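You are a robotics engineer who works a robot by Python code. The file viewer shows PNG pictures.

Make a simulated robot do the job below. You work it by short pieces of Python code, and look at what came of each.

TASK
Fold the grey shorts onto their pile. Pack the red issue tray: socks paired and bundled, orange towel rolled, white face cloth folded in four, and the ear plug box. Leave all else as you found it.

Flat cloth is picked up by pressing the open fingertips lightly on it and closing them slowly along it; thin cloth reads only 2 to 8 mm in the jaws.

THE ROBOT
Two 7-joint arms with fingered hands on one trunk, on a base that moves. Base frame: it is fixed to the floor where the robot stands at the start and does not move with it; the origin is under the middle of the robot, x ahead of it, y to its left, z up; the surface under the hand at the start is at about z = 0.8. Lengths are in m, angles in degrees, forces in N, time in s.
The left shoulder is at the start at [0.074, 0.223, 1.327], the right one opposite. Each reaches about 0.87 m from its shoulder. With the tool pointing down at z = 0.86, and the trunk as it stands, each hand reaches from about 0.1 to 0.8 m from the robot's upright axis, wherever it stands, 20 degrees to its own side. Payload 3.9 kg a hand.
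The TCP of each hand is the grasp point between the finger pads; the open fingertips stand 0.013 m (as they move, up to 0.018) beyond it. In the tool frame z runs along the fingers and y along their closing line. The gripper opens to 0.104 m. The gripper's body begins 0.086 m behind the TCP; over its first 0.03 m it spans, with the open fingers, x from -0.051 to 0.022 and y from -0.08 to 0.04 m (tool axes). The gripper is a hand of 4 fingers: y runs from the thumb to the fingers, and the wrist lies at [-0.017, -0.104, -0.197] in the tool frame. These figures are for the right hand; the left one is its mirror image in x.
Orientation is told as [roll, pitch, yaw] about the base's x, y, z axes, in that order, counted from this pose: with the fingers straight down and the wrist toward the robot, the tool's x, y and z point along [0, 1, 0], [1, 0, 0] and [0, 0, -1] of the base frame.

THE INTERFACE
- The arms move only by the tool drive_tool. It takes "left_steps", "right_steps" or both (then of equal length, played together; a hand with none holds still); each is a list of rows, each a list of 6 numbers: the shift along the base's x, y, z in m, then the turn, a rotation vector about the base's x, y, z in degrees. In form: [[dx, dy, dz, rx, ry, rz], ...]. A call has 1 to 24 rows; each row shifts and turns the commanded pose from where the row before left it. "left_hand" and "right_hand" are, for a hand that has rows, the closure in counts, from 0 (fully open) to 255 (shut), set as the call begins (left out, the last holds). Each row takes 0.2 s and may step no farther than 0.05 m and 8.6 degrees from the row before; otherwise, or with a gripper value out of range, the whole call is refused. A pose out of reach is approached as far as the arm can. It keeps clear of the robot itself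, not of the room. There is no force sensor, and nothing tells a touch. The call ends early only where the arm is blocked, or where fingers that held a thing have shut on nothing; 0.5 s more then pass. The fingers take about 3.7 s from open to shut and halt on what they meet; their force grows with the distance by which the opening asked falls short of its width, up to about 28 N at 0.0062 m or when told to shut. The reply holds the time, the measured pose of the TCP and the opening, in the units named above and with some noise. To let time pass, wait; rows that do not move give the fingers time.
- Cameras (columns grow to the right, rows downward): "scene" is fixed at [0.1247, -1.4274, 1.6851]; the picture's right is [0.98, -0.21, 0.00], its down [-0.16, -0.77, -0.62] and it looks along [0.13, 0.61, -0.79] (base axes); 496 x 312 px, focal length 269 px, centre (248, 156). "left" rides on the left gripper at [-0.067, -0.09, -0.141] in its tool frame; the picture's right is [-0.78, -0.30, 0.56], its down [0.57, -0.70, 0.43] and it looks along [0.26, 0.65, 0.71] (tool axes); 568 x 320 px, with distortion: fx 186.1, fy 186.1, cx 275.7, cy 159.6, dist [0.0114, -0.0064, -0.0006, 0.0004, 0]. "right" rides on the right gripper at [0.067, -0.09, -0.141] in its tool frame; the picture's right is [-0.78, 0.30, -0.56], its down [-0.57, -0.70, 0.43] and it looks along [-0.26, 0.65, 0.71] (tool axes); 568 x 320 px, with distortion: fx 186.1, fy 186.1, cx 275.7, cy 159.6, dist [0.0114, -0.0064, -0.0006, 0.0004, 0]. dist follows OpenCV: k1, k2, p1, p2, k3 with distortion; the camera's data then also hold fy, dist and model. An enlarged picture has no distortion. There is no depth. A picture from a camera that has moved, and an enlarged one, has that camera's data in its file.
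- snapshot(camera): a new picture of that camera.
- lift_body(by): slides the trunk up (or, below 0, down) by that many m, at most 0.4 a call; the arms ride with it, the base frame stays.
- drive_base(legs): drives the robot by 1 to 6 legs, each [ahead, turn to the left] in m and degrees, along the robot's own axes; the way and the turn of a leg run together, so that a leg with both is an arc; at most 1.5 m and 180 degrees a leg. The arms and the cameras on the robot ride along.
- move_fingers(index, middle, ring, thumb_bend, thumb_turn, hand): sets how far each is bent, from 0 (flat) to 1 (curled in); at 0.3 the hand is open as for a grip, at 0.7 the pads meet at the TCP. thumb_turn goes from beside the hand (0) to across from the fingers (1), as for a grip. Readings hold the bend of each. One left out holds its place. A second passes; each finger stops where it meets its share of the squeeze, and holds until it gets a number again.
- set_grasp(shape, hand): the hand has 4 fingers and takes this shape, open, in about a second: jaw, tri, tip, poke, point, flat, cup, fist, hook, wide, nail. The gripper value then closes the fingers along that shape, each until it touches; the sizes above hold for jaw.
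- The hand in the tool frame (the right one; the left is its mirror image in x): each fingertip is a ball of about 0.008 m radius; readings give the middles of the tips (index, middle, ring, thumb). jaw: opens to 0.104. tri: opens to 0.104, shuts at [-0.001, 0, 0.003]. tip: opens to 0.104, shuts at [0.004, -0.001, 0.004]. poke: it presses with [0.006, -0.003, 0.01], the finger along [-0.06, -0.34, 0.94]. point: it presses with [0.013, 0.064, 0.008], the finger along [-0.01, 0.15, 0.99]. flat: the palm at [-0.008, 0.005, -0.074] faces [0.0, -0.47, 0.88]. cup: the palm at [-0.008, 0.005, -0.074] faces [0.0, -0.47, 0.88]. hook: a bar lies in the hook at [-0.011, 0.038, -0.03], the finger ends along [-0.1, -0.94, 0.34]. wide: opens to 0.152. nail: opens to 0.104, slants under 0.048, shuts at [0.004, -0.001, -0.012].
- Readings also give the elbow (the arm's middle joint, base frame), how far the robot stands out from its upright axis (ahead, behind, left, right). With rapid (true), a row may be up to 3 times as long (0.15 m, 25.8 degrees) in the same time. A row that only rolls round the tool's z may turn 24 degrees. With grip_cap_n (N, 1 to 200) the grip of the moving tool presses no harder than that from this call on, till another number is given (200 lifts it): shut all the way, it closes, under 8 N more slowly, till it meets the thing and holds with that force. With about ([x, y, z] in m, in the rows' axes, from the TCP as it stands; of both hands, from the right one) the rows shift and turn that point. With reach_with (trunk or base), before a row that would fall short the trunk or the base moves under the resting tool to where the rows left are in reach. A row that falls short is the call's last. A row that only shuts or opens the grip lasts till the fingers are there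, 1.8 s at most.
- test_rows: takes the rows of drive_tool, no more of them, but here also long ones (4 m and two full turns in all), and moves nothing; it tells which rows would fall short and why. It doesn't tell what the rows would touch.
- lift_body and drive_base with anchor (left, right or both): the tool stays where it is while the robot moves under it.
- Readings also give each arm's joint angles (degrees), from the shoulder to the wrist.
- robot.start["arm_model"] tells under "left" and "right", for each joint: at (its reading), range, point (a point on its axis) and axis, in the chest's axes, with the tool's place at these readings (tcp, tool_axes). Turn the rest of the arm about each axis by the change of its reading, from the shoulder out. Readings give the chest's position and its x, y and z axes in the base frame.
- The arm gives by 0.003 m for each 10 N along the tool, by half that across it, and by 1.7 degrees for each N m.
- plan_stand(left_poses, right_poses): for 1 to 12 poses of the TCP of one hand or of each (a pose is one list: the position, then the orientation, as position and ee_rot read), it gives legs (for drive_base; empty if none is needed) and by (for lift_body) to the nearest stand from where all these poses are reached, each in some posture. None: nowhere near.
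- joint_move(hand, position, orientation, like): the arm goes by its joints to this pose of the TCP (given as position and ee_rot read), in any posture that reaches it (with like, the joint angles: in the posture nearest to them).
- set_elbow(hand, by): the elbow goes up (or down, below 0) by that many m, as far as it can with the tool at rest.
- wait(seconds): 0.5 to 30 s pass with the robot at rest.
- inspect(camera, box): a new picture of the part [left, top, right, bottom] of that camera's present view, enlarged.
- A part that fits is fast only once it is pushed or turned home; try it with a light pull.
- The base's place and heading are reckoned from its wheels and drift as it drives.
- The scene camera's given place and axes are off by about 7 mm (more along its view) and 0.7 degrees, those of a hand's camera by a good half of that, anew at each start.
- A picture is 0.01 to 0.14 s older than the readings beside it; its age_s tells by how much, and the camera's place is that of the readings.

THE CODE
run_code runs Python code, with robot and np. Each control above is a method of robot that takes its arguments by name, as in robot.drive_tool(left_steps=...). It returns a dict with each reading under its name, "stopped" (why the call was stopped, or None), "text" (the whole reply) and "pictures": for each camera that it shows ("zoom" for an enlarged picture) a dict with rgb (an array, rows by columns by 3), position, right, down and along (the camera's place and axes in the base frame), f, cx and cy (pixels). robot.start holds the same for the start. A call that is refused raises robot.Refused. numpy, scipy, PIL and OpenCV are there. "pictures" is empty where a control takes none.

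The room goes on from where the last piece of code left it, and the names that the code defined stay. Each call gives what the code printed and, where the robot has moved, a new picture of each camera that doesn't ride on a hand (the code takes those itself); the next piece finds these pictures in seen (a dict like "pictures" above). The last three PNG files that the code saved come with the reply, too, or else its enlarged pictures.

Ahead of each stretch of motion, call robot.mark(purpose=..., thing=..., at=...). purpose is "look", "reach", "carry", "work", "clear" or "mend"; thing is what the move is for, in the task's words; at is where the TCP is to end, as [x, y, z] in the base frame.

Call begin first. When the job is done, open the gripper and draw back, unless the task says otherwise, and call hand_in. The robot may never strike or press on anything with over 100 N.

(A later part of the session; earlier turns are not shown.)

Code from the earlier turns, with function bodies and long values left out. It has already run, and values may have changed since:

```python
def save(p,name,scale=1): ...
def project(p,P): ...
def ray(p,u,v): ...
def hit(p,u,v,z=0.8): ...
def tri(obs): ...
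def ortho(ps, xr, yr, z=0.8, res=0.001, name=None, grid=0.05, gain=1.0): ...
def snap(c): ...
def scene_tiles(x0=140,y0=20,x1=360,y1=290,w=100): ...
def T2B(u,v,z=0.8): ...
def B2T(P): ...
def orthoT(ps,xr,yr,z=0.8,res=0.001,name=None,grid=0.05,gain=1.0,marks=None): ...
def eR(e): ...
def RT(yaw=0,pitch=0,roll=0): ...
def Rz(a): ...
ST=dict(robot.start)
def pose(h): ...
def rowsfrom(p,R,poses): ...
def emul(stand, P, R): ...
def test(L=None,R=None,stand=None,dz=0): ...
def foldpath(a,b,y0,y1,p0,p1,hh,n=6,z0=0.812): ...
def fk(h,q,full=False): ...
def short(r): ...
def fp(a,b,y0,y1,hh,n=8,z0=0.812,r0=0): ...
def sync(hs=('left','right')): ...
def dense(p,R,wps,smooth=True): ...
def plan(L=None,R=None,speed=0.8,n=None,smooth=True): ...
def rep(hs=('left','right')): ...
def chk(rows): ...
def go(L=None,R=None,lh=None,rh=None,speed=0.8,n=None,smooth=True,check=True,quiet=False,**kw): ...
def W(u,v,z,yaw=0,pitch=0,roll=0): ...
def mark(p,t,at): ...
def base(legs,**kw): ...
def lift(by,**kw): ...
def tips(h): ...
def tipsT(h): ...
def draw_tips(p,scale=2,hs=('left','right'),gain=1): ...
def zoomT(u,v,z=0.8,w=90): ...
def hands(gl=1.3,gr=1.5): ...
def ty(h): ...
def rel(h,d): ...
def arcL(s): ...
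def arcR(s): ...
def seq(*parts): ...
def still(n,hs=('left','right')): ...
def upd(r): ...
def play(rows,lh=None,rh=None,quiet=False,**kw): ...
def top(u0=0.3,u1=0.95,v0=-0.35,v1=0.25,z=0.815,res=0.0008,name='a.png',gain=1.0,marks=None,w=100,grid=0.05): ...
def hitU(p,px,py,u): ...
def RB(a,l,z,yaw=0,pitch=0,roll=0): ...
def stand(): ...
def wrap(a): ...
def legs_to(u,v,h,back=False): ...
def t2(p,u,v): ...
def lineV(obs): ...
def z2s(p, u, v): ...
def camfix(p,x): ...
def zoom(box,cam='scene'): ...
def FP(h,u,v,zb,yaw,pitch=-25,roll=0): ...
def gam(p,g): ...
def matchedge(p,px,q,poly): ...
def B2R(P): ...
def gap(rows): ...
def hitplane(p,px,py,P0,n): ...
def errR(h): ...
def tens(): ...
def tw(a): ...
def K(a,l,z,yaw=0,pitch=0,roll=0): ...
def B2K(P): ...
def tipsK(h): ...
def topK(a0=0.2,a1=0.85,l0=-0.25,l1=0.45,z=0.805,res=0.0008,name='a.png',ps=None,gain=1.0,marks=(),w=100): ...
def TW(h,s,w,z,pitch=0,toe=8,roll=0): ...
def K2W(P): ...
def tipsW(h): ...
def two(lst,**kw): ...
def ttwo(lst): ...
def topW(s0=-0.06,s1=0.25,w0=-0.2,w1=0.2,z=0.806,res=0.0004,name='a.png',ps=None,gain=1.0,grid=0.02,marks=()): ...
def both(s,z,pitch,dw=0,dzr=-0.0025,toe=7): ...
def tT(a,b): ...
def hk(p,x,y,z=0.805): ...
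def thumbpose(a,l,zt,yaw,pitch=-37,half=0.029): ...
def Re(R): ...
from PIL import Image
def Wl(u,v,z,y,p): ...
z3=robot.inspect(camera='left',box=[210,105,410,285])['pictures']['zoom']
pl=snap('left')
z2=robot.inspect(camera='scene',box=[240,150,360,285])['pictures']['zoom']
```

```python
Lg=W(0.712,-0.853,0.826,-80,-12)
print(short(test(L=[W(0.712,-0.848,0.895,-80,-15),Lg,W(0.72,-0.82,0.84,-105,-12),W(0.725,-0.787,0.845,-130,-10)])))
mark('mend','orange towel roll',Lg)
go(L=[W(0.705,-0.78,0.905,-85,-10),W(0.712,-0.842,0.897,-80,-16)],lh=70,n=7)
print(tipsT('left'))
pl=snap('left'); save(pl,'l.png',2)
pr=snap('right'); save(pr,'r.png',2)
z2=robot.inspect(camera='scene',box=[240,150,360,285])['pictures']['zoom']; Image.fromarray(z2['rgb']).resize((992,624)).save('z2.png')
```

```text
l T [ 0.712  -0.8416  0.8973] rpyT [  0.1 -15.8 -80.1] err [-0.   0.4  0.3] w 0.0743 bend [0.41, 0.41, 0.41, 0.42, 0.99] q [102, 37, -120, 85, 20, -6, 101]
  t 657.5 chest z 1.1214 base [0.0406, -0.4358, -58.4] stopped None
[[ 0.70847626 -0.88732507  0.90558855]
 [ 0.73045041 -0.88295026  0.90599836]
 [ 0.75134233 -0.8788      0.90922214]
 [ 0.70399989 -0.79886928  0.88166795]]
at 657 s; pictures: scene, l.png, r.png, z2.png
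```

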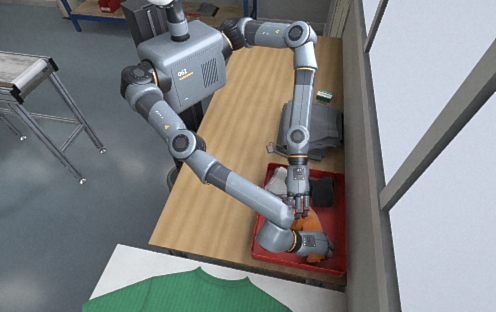

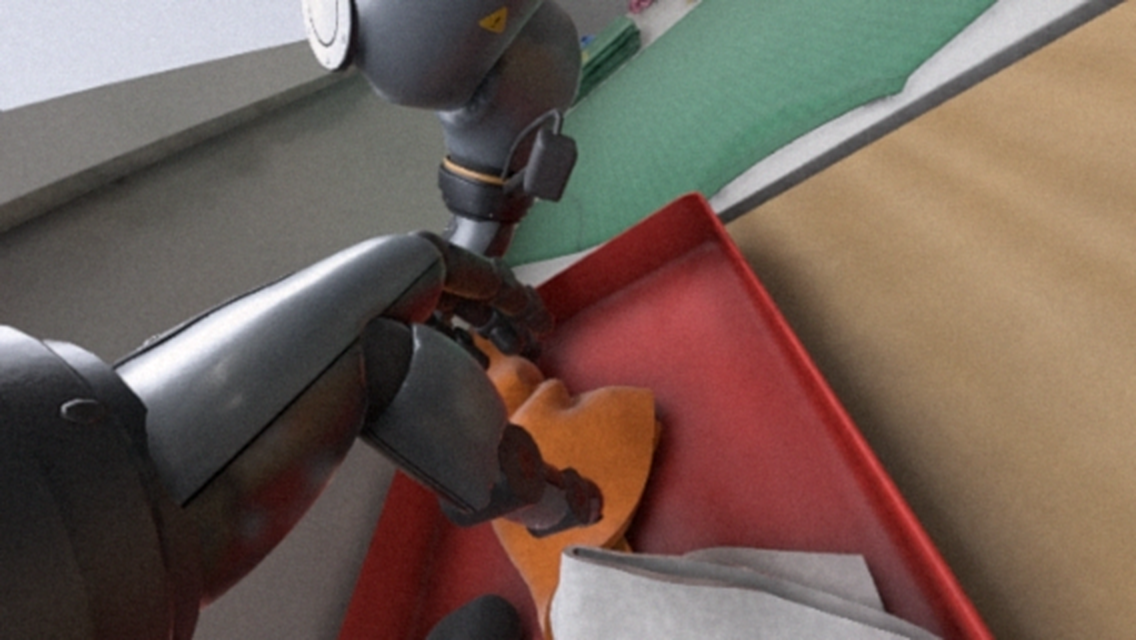

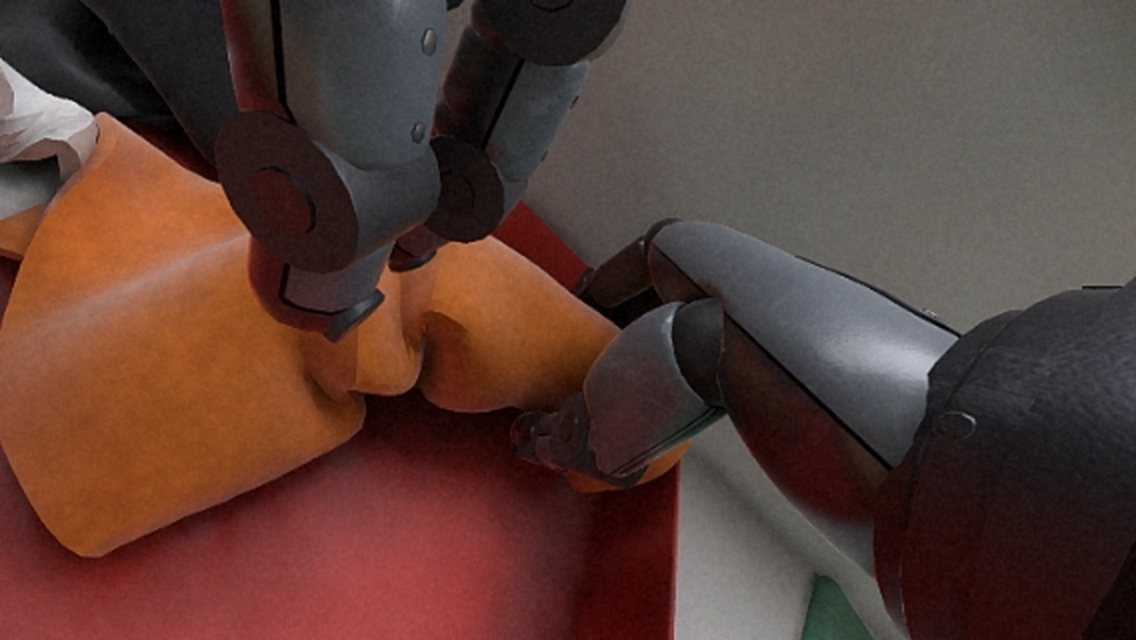

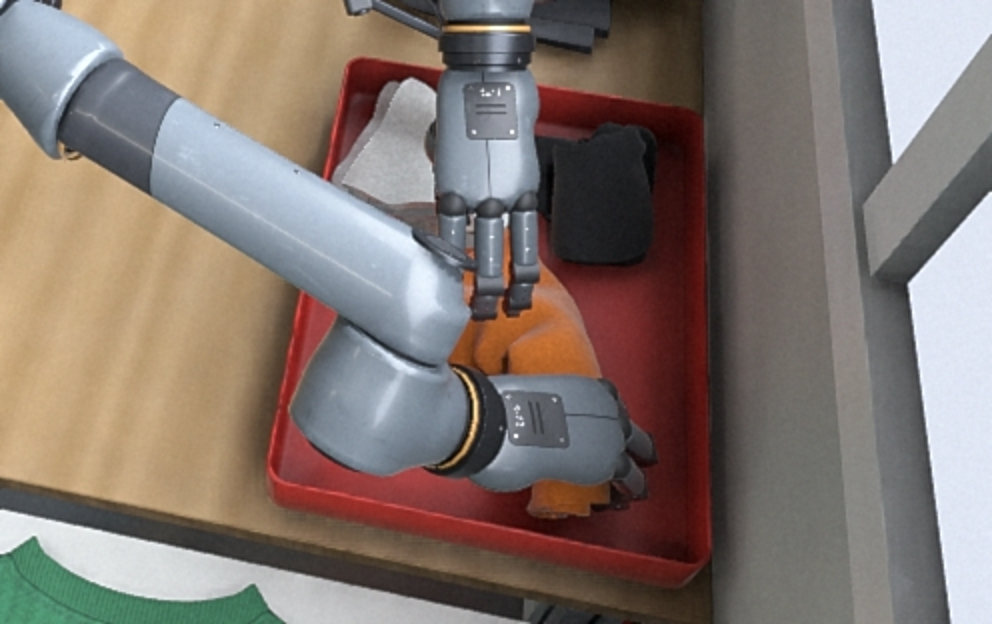

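```python
for nm,obs in [('near corner',[t2(pr,92,556),t2(pl,654,391)]),('edge at crumple',[t2(pr,362,400),t2(pl,572,396)]),('bump',[t2(pr,385,392),t2(pl,555,381)]),('end left',[t2(pr,5,440),t2(pl,645,485)])]:
    P,res=tri(obs); print(nm,np.round(B2T(P),3),np.round(res,4))
z3=robot.inspect(camera='left',box=[235,170,365,295])['pictures']['zoom']; Image.fromarray(z3['rgb']).resize((1136,640)).save('z3.png')
orthoT([pl],(0.6,0.93),(-1.02,-0.62),0.83,0.0005,'b.png',gain=1.3)
```

```text
near corner [ 0.687 -0.877  0.826] [0.0009 0.0009]
edge at crumple [ 0.74  -0.889  0.839] [0.0007 0.0007]
bump [ 0.74  -0.893  0.853] [0.0032 0.0032]
end left [ 0.704 -0.834  0.806] [0.0101 0.0101]
at 657 s; pictures: z3.png, b.png
```

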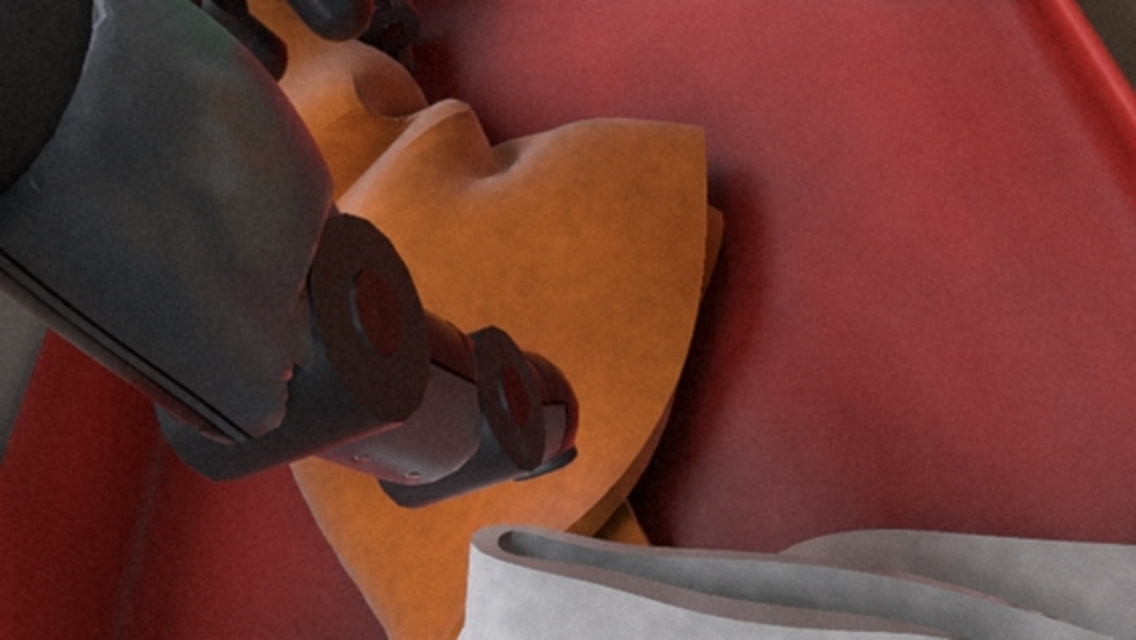

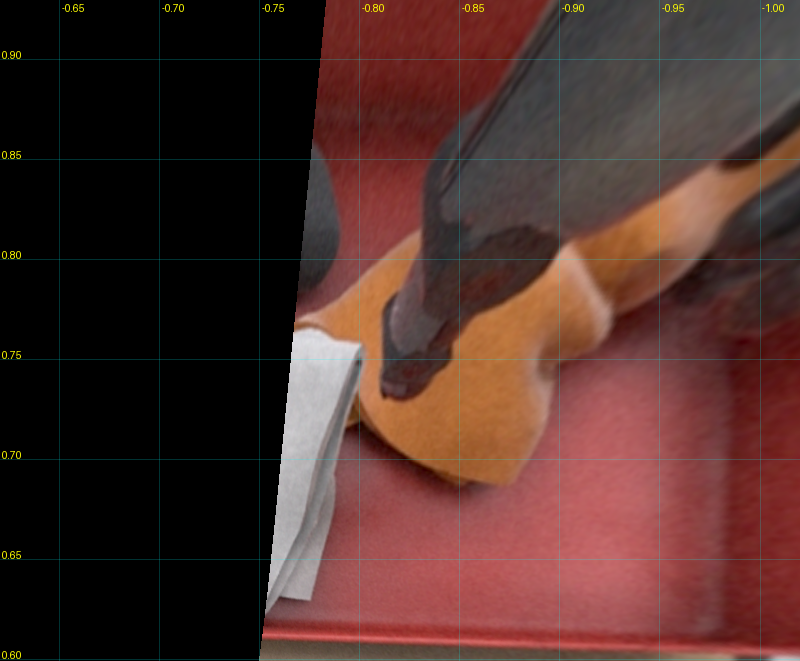

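```python
Lg=W(0.710,-0.861,0.826,-90,-6)
mark('mend','orange towel roll',Lg)
go(L=[W(0.710,-0.856,0.865,-87,-11),Lg],n=6)
print(tipsT('left'))
pr=snap('right'); save(pr,'r0.png',2)
go(L=[W(0.710,-0.861,0.824,-90,-4)],lh=215,n=11,smooth=False,grip_cap_n=8)
print(tipsT('left'))
pl=snap('left'); save(pl,'l.png',2)
pr=snap('right'); save(pr,'r.png',2)
```

```text
l T [ 0.7094 -0.8615  0.8261] rpyT [  0.1  -6.1 -89.8] err [-0.6 -0.5  0.1] w 0.0743 bend [0.41, 0.41, 0.41, 0.42, 0.99] q [102, 19, -135, 63, 27, 14, 102]
  t 659.1 chest z 1.1214 base [0.0406, -0.4358, -58.4] stopped None
[[ 0.69830332 -0.90676926  0.82678549]
 [ 0.72070069 -0.90623606  0.82727903]
 [ 0.74199513 -0.90621547  0.83054038]
 [ 0.70878513 -0.8160503   0.81801848]]
l T [ 0.7095 -0.8614  0.8252] rpyT [ -0.   -4.3 -90.1] err [-0.5 -0.4  1.2] w 0.013 bend [0.68, 0.67, 0.65, 0.63, 1.0] q [104, 17, -139, 61, 28, 17, 104]
  t 661.8 chest z 1.1214 base [0.0406, -0.4358, -58.4] stopped None
[[ 0.70137079 -0.87278525  0.82184409]
 [ 0.71996899 -0.87383739  0.82161991]
 [ 0.7401674  -0.87476185  0.82579834]
 [ 0.70922019 -0.84448859  0.82091881]]
at 662 s; pictures: scene, r0.png, l.png, r.png
```

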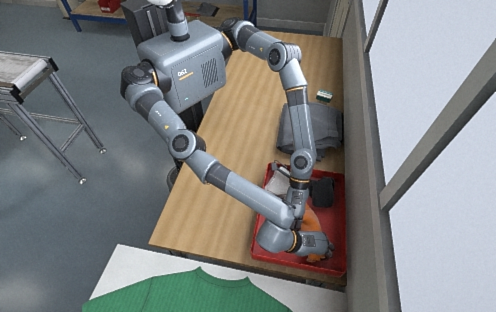

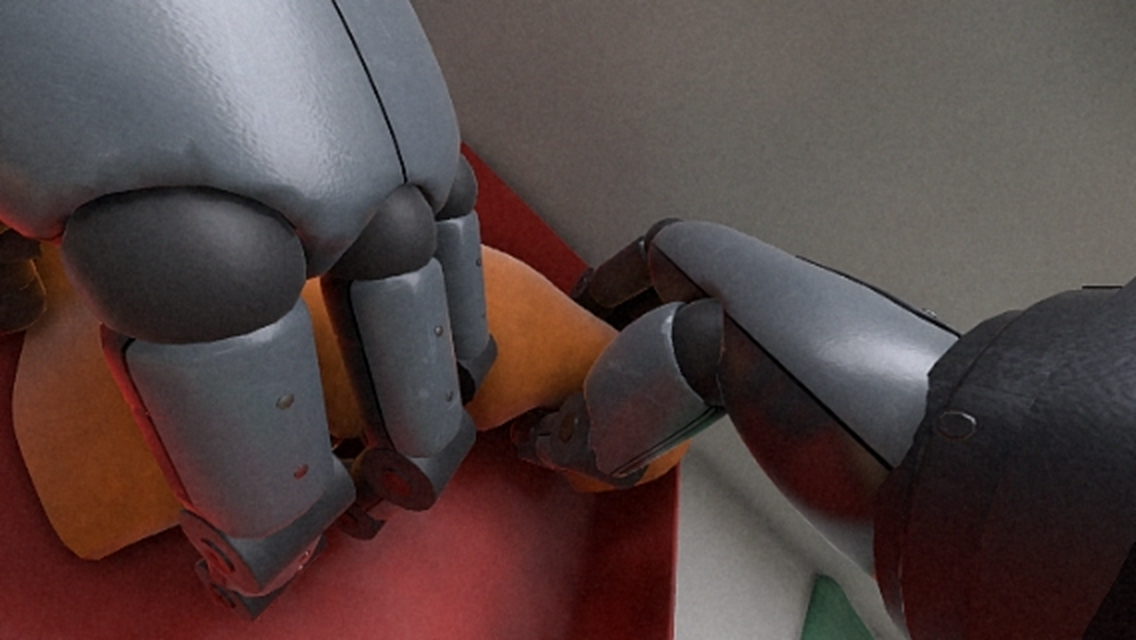

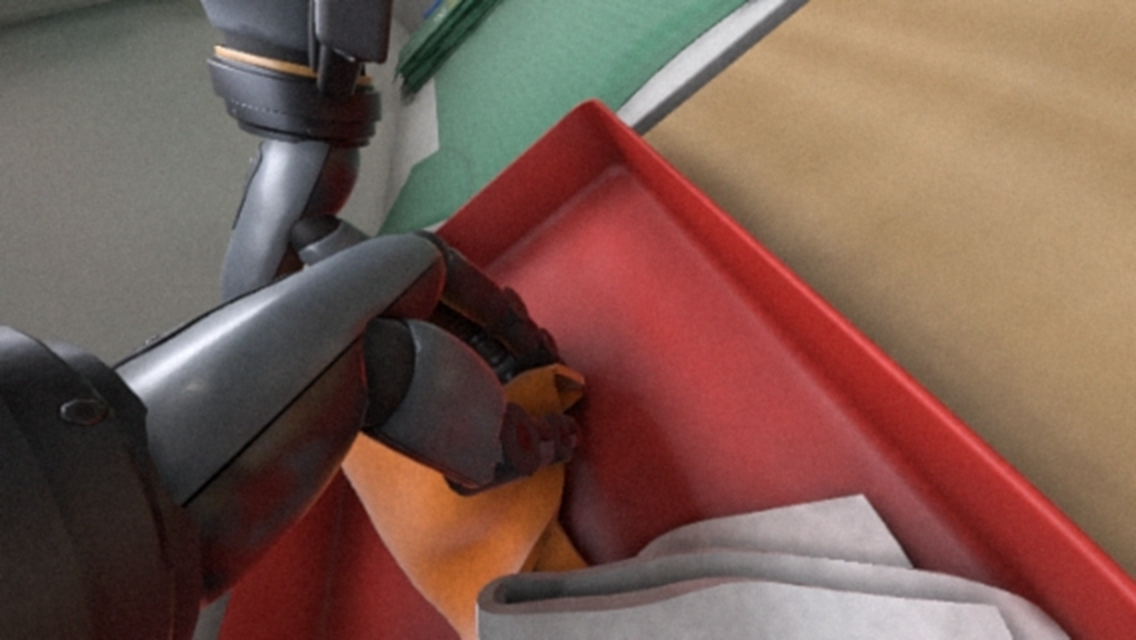

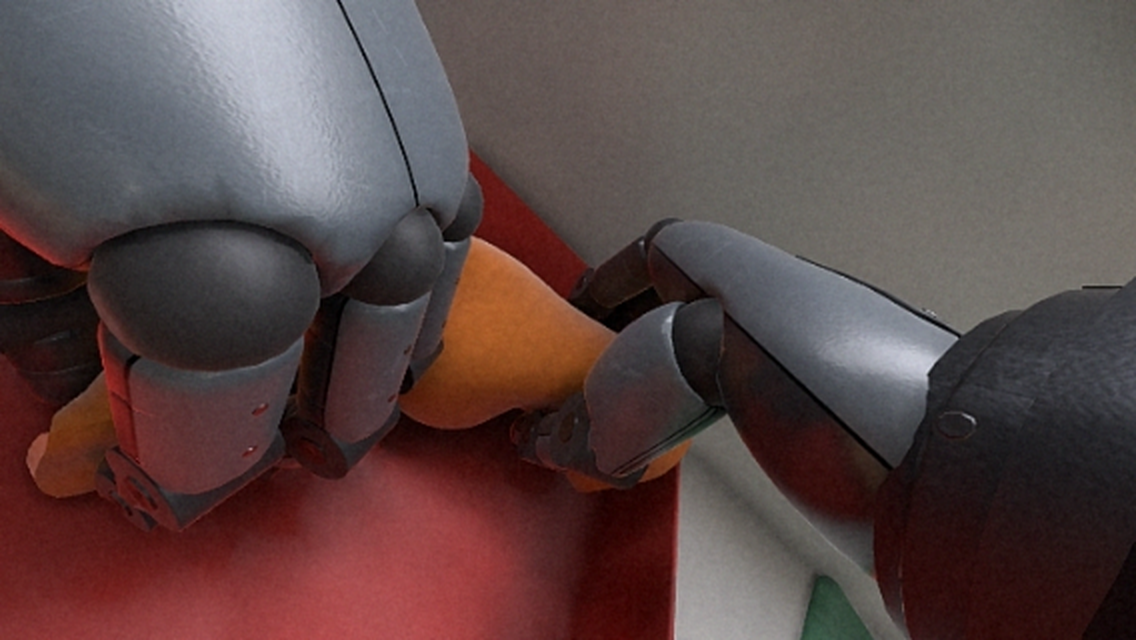

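```python
Ls=[W(0.706,-0.828,0.838,-113,-6),W(0.712,-0.795,0.846,-138,-8)]
mark('mend','orange towel roll',Ls[-1])
go(L=Ls,n=10)
print(tipsT('left'),B2T(np.array(ST['left_elbow'])))
pl=snap('left'); save(pl,'l.png',2)
pr=snap('right'); save(pr,'r.png',2)
z2=robot.inspect(camera='scene',box=[240,150,360,285])['pictures']['zoom']; Image.fromarray(z2['rgb']).resize((992,624)).save('z2.png')
```

```text
l T [ 0.7115 -0.7951  0.8461] rpyT [-1.000e-01 -8.000e+00 -1.378e+02] err [-0.5 -0.1  0.1] w 0.0118 bend [0.68, 0.67, 0.66, 0.63, 1.0] q [90, 19, -126, 34, 8, 66, 75]
  t 664.2 chest z 1.1214 base [0.0406, -0.4358, -58.4] stopped None
[[ 0.69750639 -0.79687119  0.8434997 ]
 [ 0.70923215 -0.81134601  0.84330965]
 [ 0.72344969 -0.82654083  0.84706455]
 [ 0.72393946 -0.78195065  0.84074105]] [ 0.64495714 -0.43322083  1.118     ]
at 664 s; pictures: scene, l.png, r.png, z2.png
```

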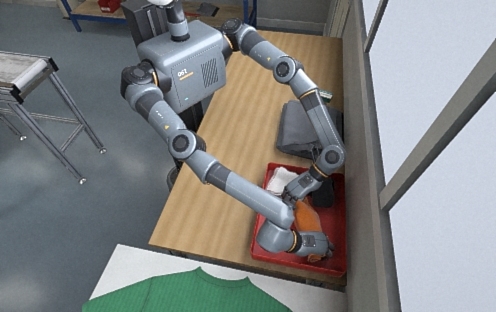

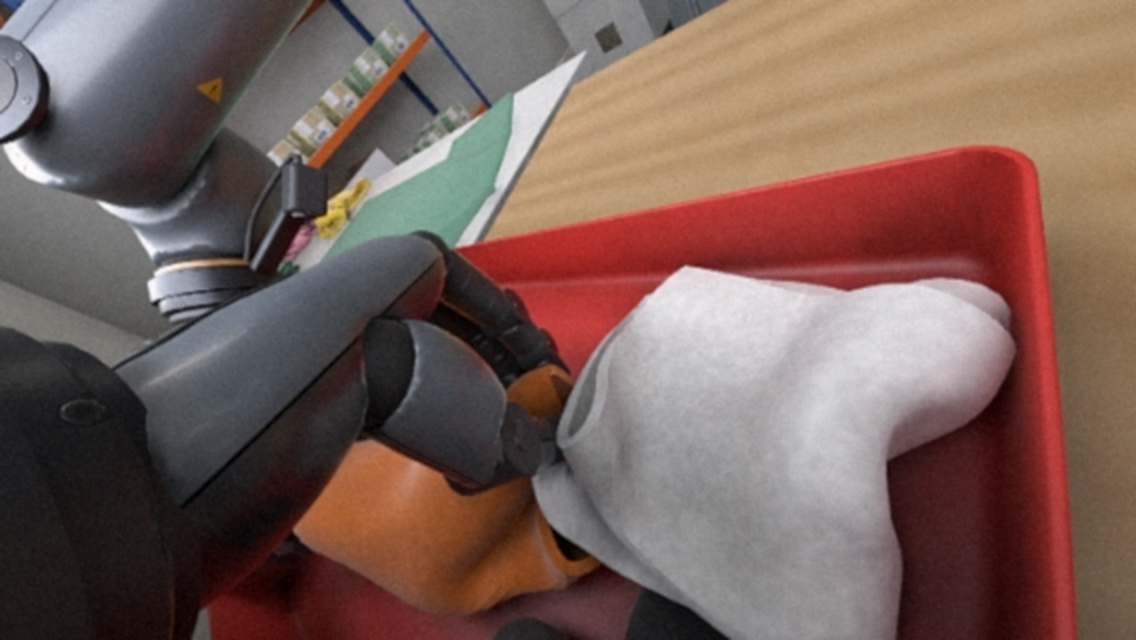

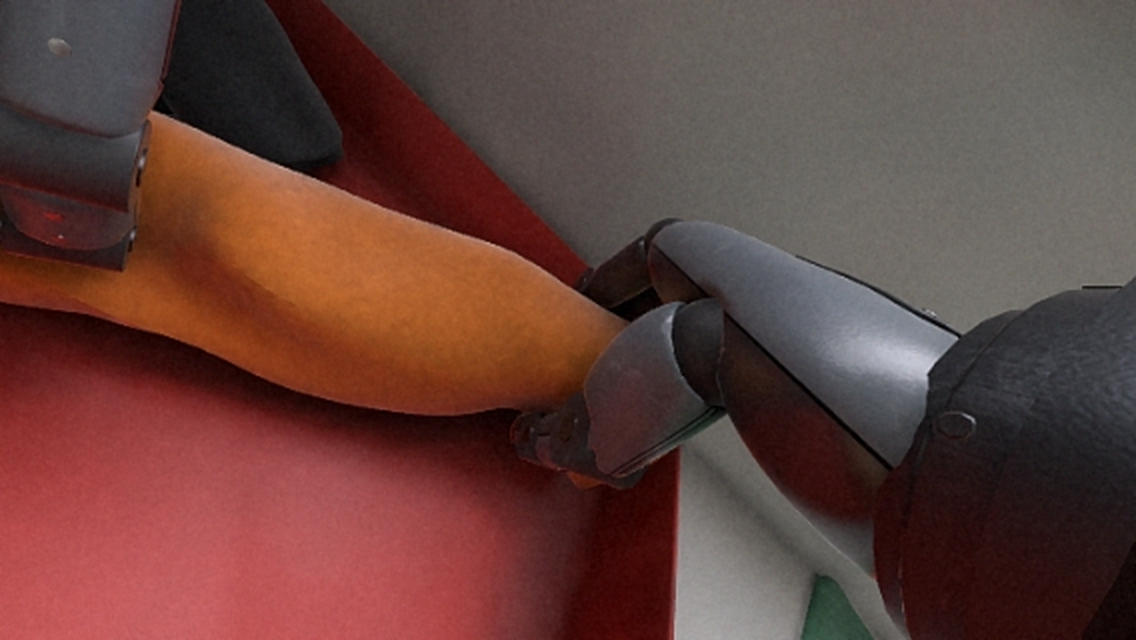

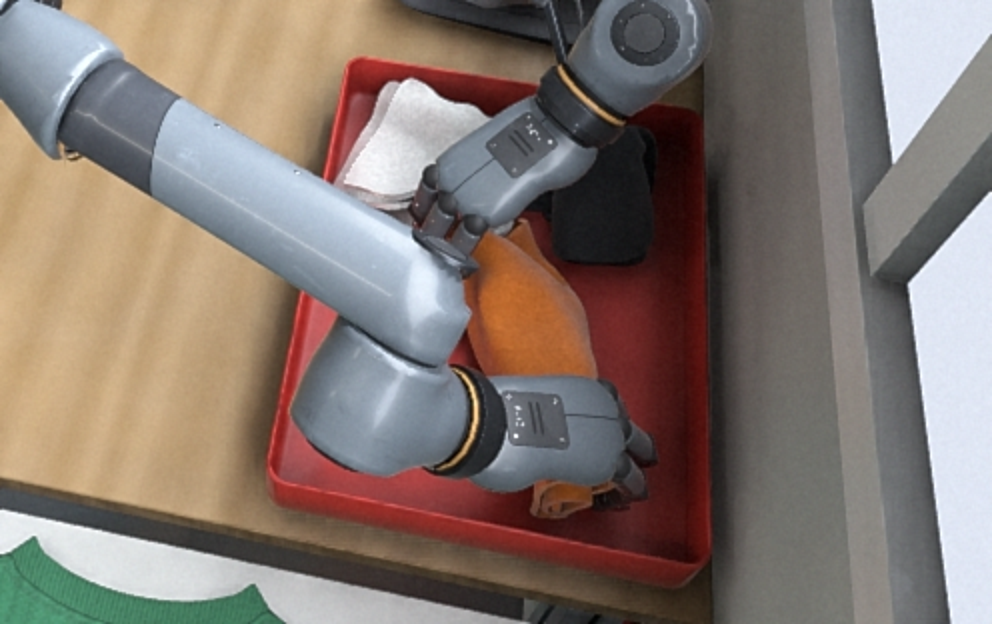

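```python
L1=W(0.716,-0.808,0.829,-135,6)
mark('carry','orange towel roll',L1)
go(L=[L1],n=4)
L2=W(0.704,-0.820,0.831,-135,6)
mark('clear','orange towel roll',W(0.70,-0.76,0.95,-100,-10))
try:
    go(L=[L2],lh=140,n=3,smooth=False)
    go(L=[W(0.702,-0.818,0.875,-130,0),W(0.70,-0.765,0.955,-100,-10)],n=8)
except RuntimeError as e: print(e)
pl=snap('left'); save(pl,'l.png',2)
pr=snap('right'); save(pr,'r.png',2)
z2=robot.inspect(camera='scene',box=[240,150,360,285])['pictures']['zoom']; Image.fromarray(z2['rgb']).resize((992,624)).save('z2.png')
```

```text
l T [ 0.7148 -0.808   0.8312] rpyT [   0.     6.1 -135. ] err [-1.2  0.   2.2] w 0.0118 bend [0.68, 0.68, 0.69, 0.63, 1.0] q [88, 8, -129, 18, -3, 70, 87]
  t 665.8 chest z 1.1212 base [0.0406, -0.4358, -58.4] stopped None
l T [ 0.7034 -0.8199  0.8305] rpyT [   0.     6.1 -135. ] err [-0.6  0.1 -0.5] w 0.0481 bend [0.52, 0.52, 0.52, 0.5, 1.0] q [87, 4, -133, 12, 0, 72, 88]
  t 667.1 chest z 1.1213 base [0.0406, -0.4358, -58.4] stopped None
l T [ 0.6994 -0.7654  0.9552] rpyT [  0.1 -10.1 -99.8] err [-0.6 -0.4  0.2] w 0.0466 bend [0.52, 0.52, 0.52, 0.52, 1.0] q [107, 50, -119, 86, -12, 23, 118]
  t 669.3 chest z 1.1213 base [0.0406, -0.4358, -58.3] stopped None
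at 669 s; pictures: scene, l.png, r.png, z2.png
```

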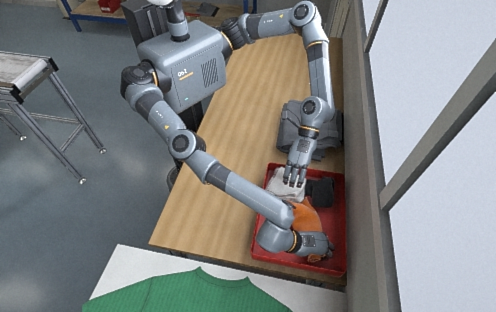

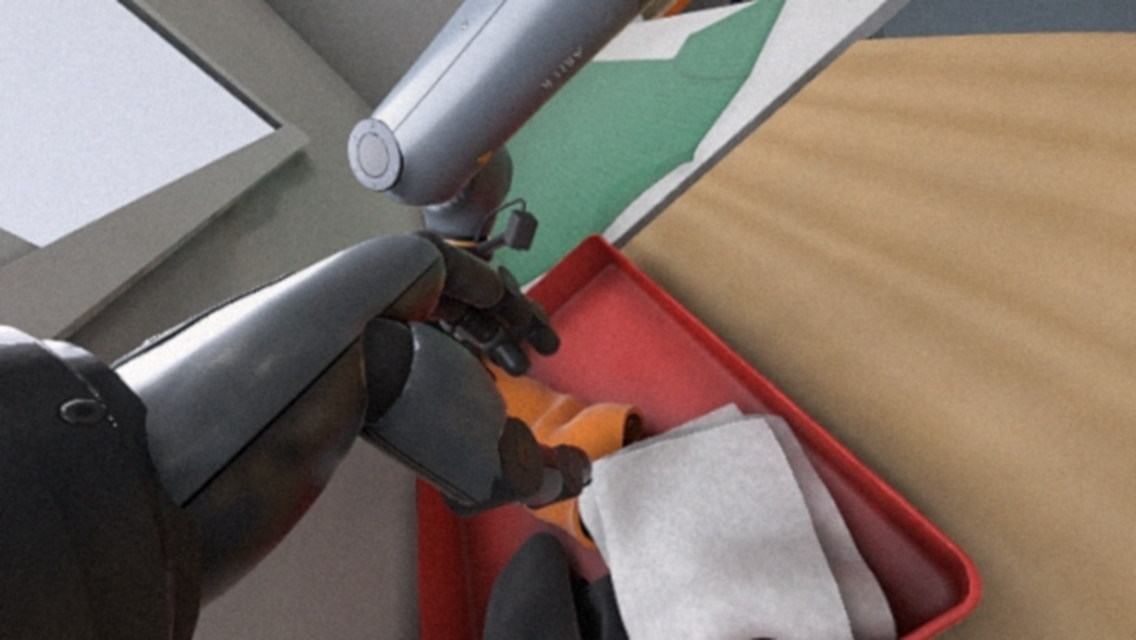

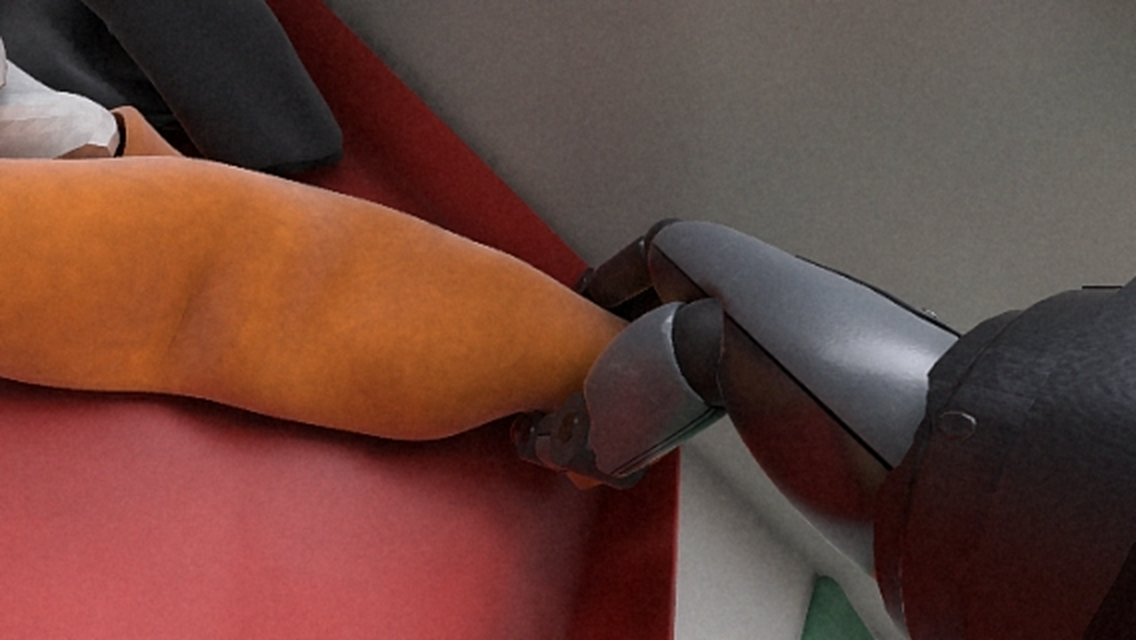

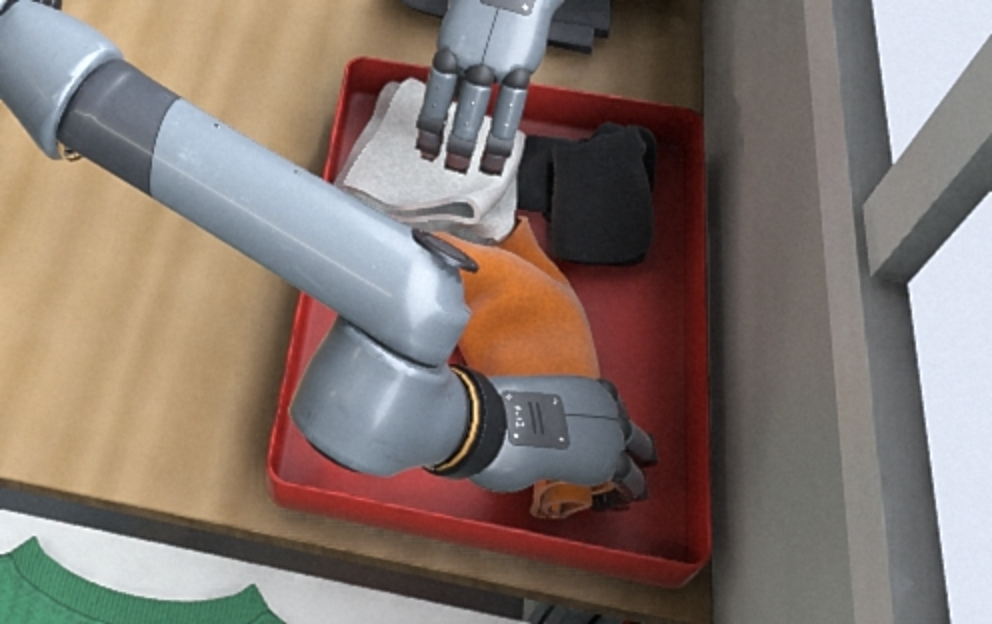

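```python
Rp=W(0.52,-0.86,1.0,-20,-15)
mark('clear','orange towel roll',Rp)
try:
    go(R=[W(0.806,-0.946,0.836,12,-14)],rh=85,n=3,smooth=False)
    go(R=[W(0.797,-0.945,0.885,8,-16),W(0.72,-0.925,0.96,0,-18),Rp],L=[W(0.70,-0.74,0.965,-95,-10),W(0.70,-0.68,0.985,-88,-10),W(0.70,-0.60,1.0,-78,-10)],n=12)
except RuntimeError as e: print(e)
pl=snap('left'); save(pl,'l.png',2)
pr=snap('right'); save(pr,'r.png',2)
z2=robot.inspect(camera='scene',box=[240,150,360,285])['pictures']['zoom']; Image.fromarray(z2['rgb']).resize((992,624)).save('z2.png')
```

```text
r T [ 0.8072 -0.9449  0.8356] rpyT [ -0.2 -14.3  12. ] err [ 1.2  1.1 -0.4] w 0.0683 bend [0.43, 0.43, 0.43, 0.45, 0.99] q [73, 22, -46, 26, 98, -47, -50]
  t 670.4 chest z 1.1213 base [0.0406, -0.4358, -58.4] stopped None
l T [ 0.7004 -0.6     0.9996] rpyT [ -0.1  -9.9 -77.9] err [ 0.4  0.  -0.4] w 0.0466 bend [0.52, 0.52, 0.52, 0.52, 1.0] q [139, 79, -148, 118, -41, 13, 155]
r T [ 0.5208 -0.8582  1.    ] rpyT [ -0.3 -15.2 -20. ] err [0.8 1.8 0. ] w 0.0685 bend [0.43, 0.43, 0.43, 0.45, 0.99] q [35, 103, -38, 143, 48, -43, 65]
  t 673.7 chest z 1.1208 base [0.0406, -0.4358, -58.4] stopped None
at 674 s; pictures: scene, l.png, r.png, z2.png
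```

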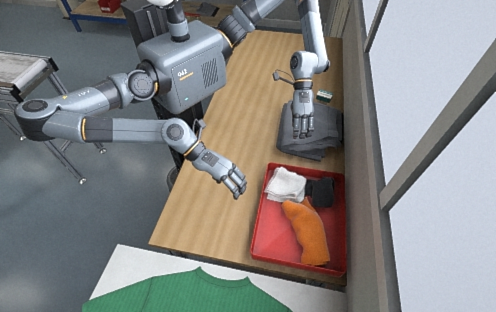

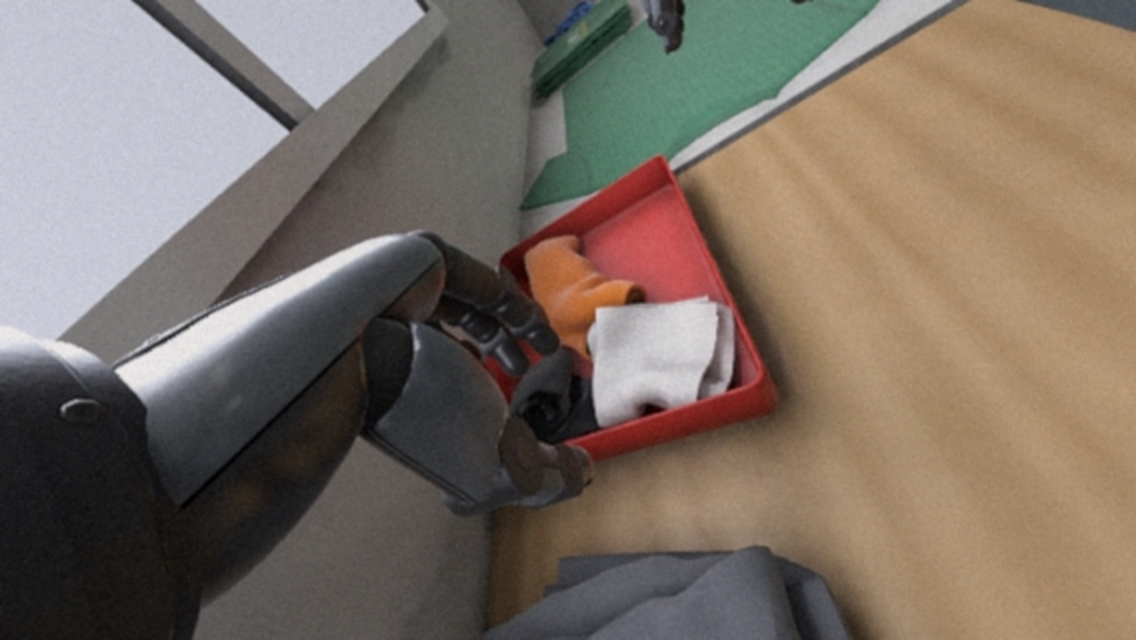

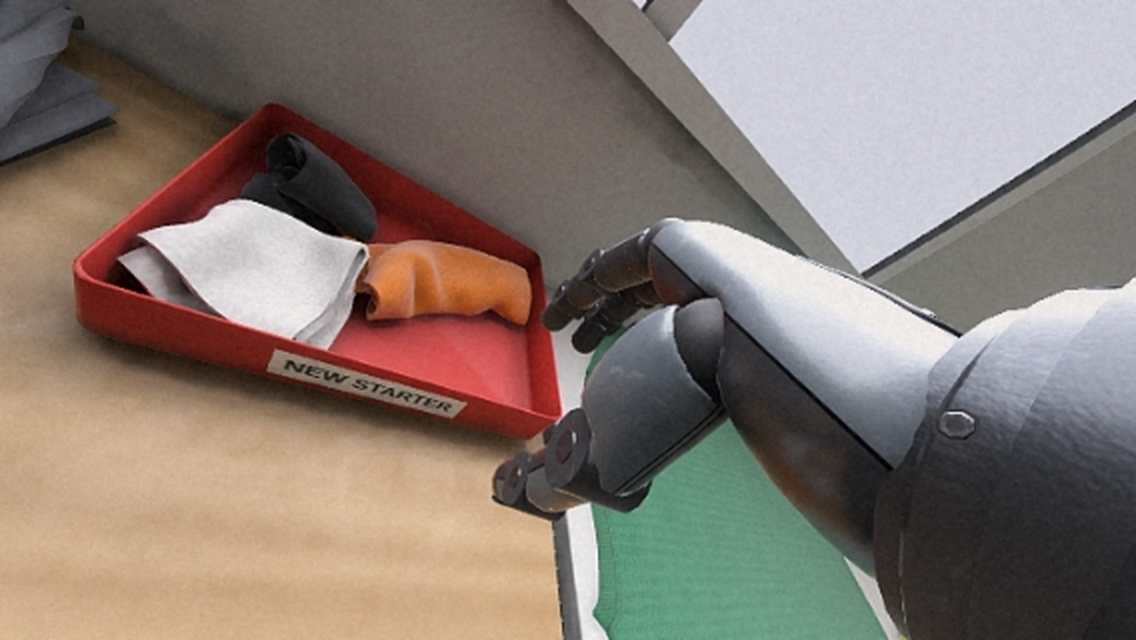

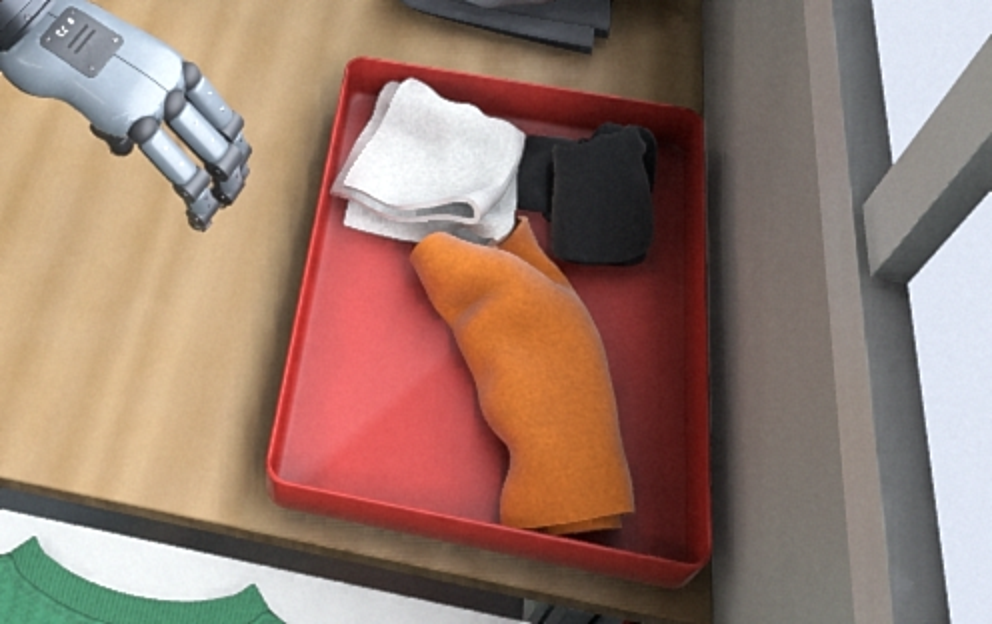

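```python
z1=robot.inspect(camera='right',box=[45,50,285,185])['pictures']['zoom']; Image.fromarray(z1['rgb']).resize((1136,640)).save('z1.png')
z3=robot.inspect(camera='left',box=[240,105,390,225])['pictures']['zoom']; Image.fromarray(z3['rgb']).resize((1136,640)).save('z3.png')
orthoT([z2],(0.6,0.93),(-1.02,-0.62),0.825,0.0005,'a.png')
print(B2T(np.array(ST['left_elbow'])),B2T(np.array(ST['right_elbow'])),ST['stands out'])
```

```text
[ 0.6201906  -0.15753386  1.321     ] [ 0.02451129 -0.8659239   1.1919    ] [0.59, 0.24, 0.5, 0.58]
at 674 s; pictures: z1.png, z3.png, a.png
```

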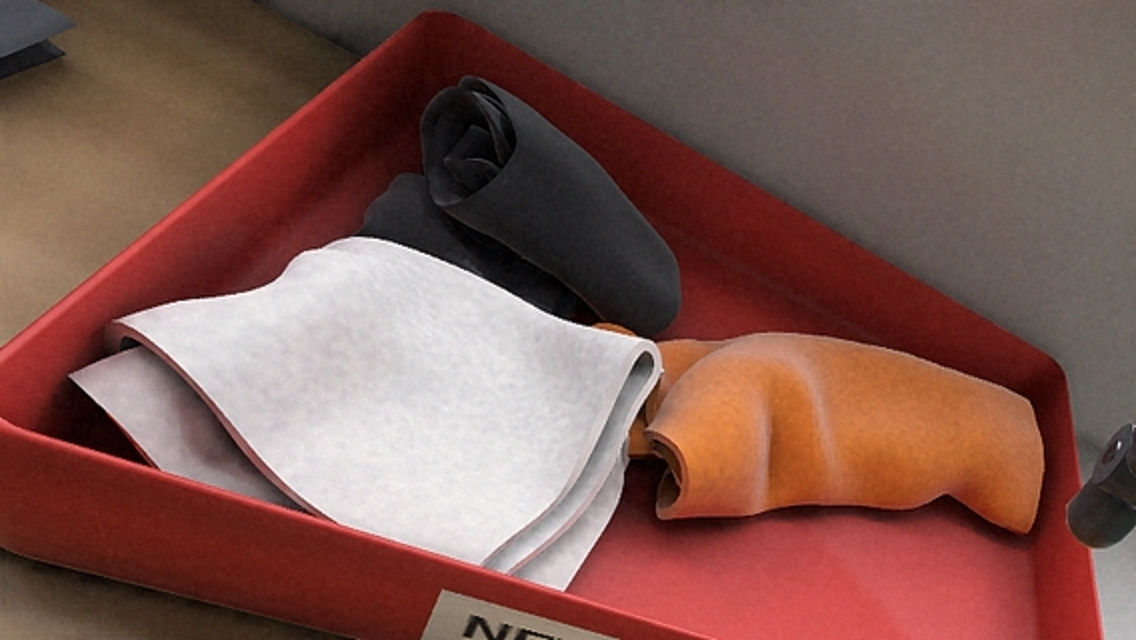

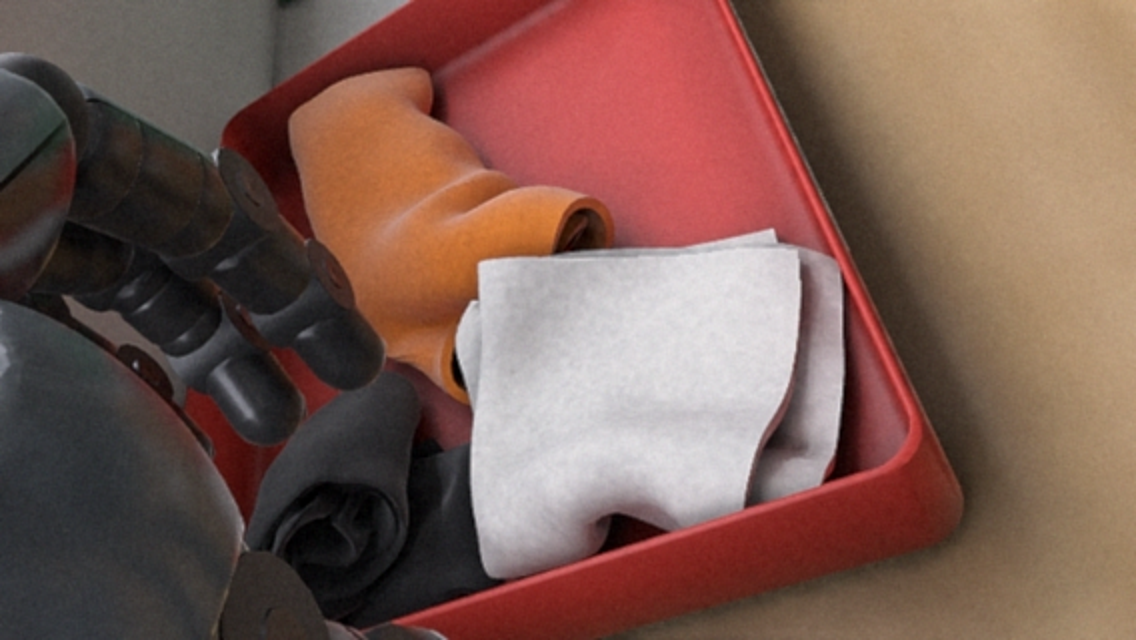

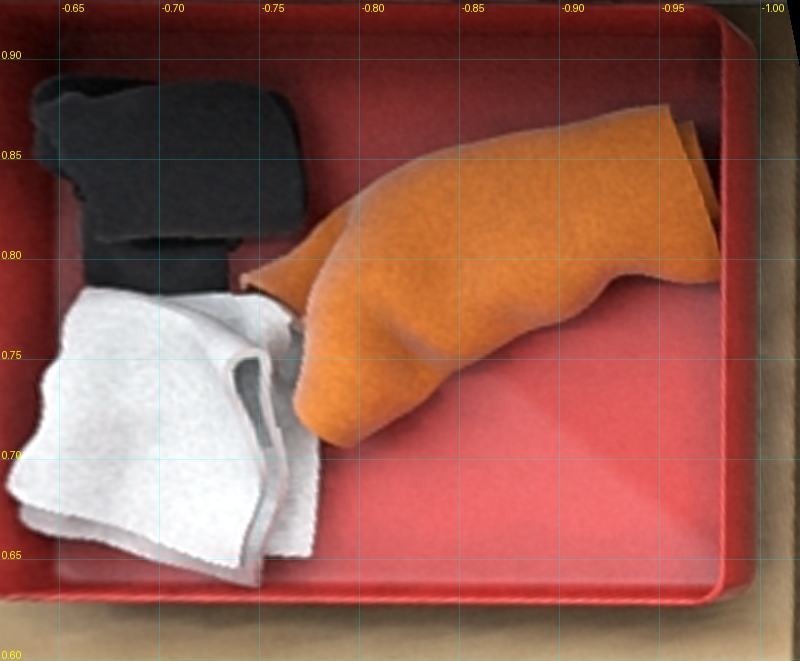

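```python
z4=robot.inspect(camera='scene',box=[258,158,322,210])['pictures']['zoom']; Image.fromarray(z4['rgb']).resize((992,624)).save('z4.png')
z5=robot.inspect(camera='right',box=[50,85,200,180])['pictures']['zoom']; Image.fromarray(z5['rgb']).resize((1136,640)).save('z5.png')
for nm,obs in [('far-right top corner',[t2(z1,655,345),t2(z3,479,263),t2(z2,478,203)]),('fold near end outer',[t2(z1,112,328),t2(z2,408,78)]),('fold near end inner',[t2(z1,70,377),t2(z2,390,82)]),('top corner',[t2(z3,799,250),t2(z2,345,183)]),('third corner',[t2(z3,773,230),t2(z2,344,224)]),('second corner',[t2(z3,840,260),t2(z2,331,190)]),('roll tip',[t2(z1,665,470),t2(z3,585,225)]),('far-left',[t2(z3,490,575),t2(z2,523,135),t2(z1,345,238)])]:
    P,res=tri(obs); print(nm,np.round(B2T(P),3),np.round(res,4))
```

```text
far-right top corner [ 0.738 -0.775  0.872] [0.0086 0.0073 0.0148]
fold near end outer [ 0.683 -0.641  0.837] [0.007 0.007]
fold near end inner [ 0.668 -0.64   0.827] [0.0061 0.0061]
top corner [ 0.637 -0.745  0.837] [0.0107 0.0107]
third corner [ 0.643 -0.773  0.821] [0.0099 0.0099]
second corner [ 0.627 -0.745  0.823] [0.0104 0.0104]
roll tip [ 0.695 -0.799  0.843] [0.0009 0.0009]
far-left [ 0.775 -0.672  0.826] [0.0077 0.0111 0.0048]
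at 674 s; pictures: z4.png, z5.png
```

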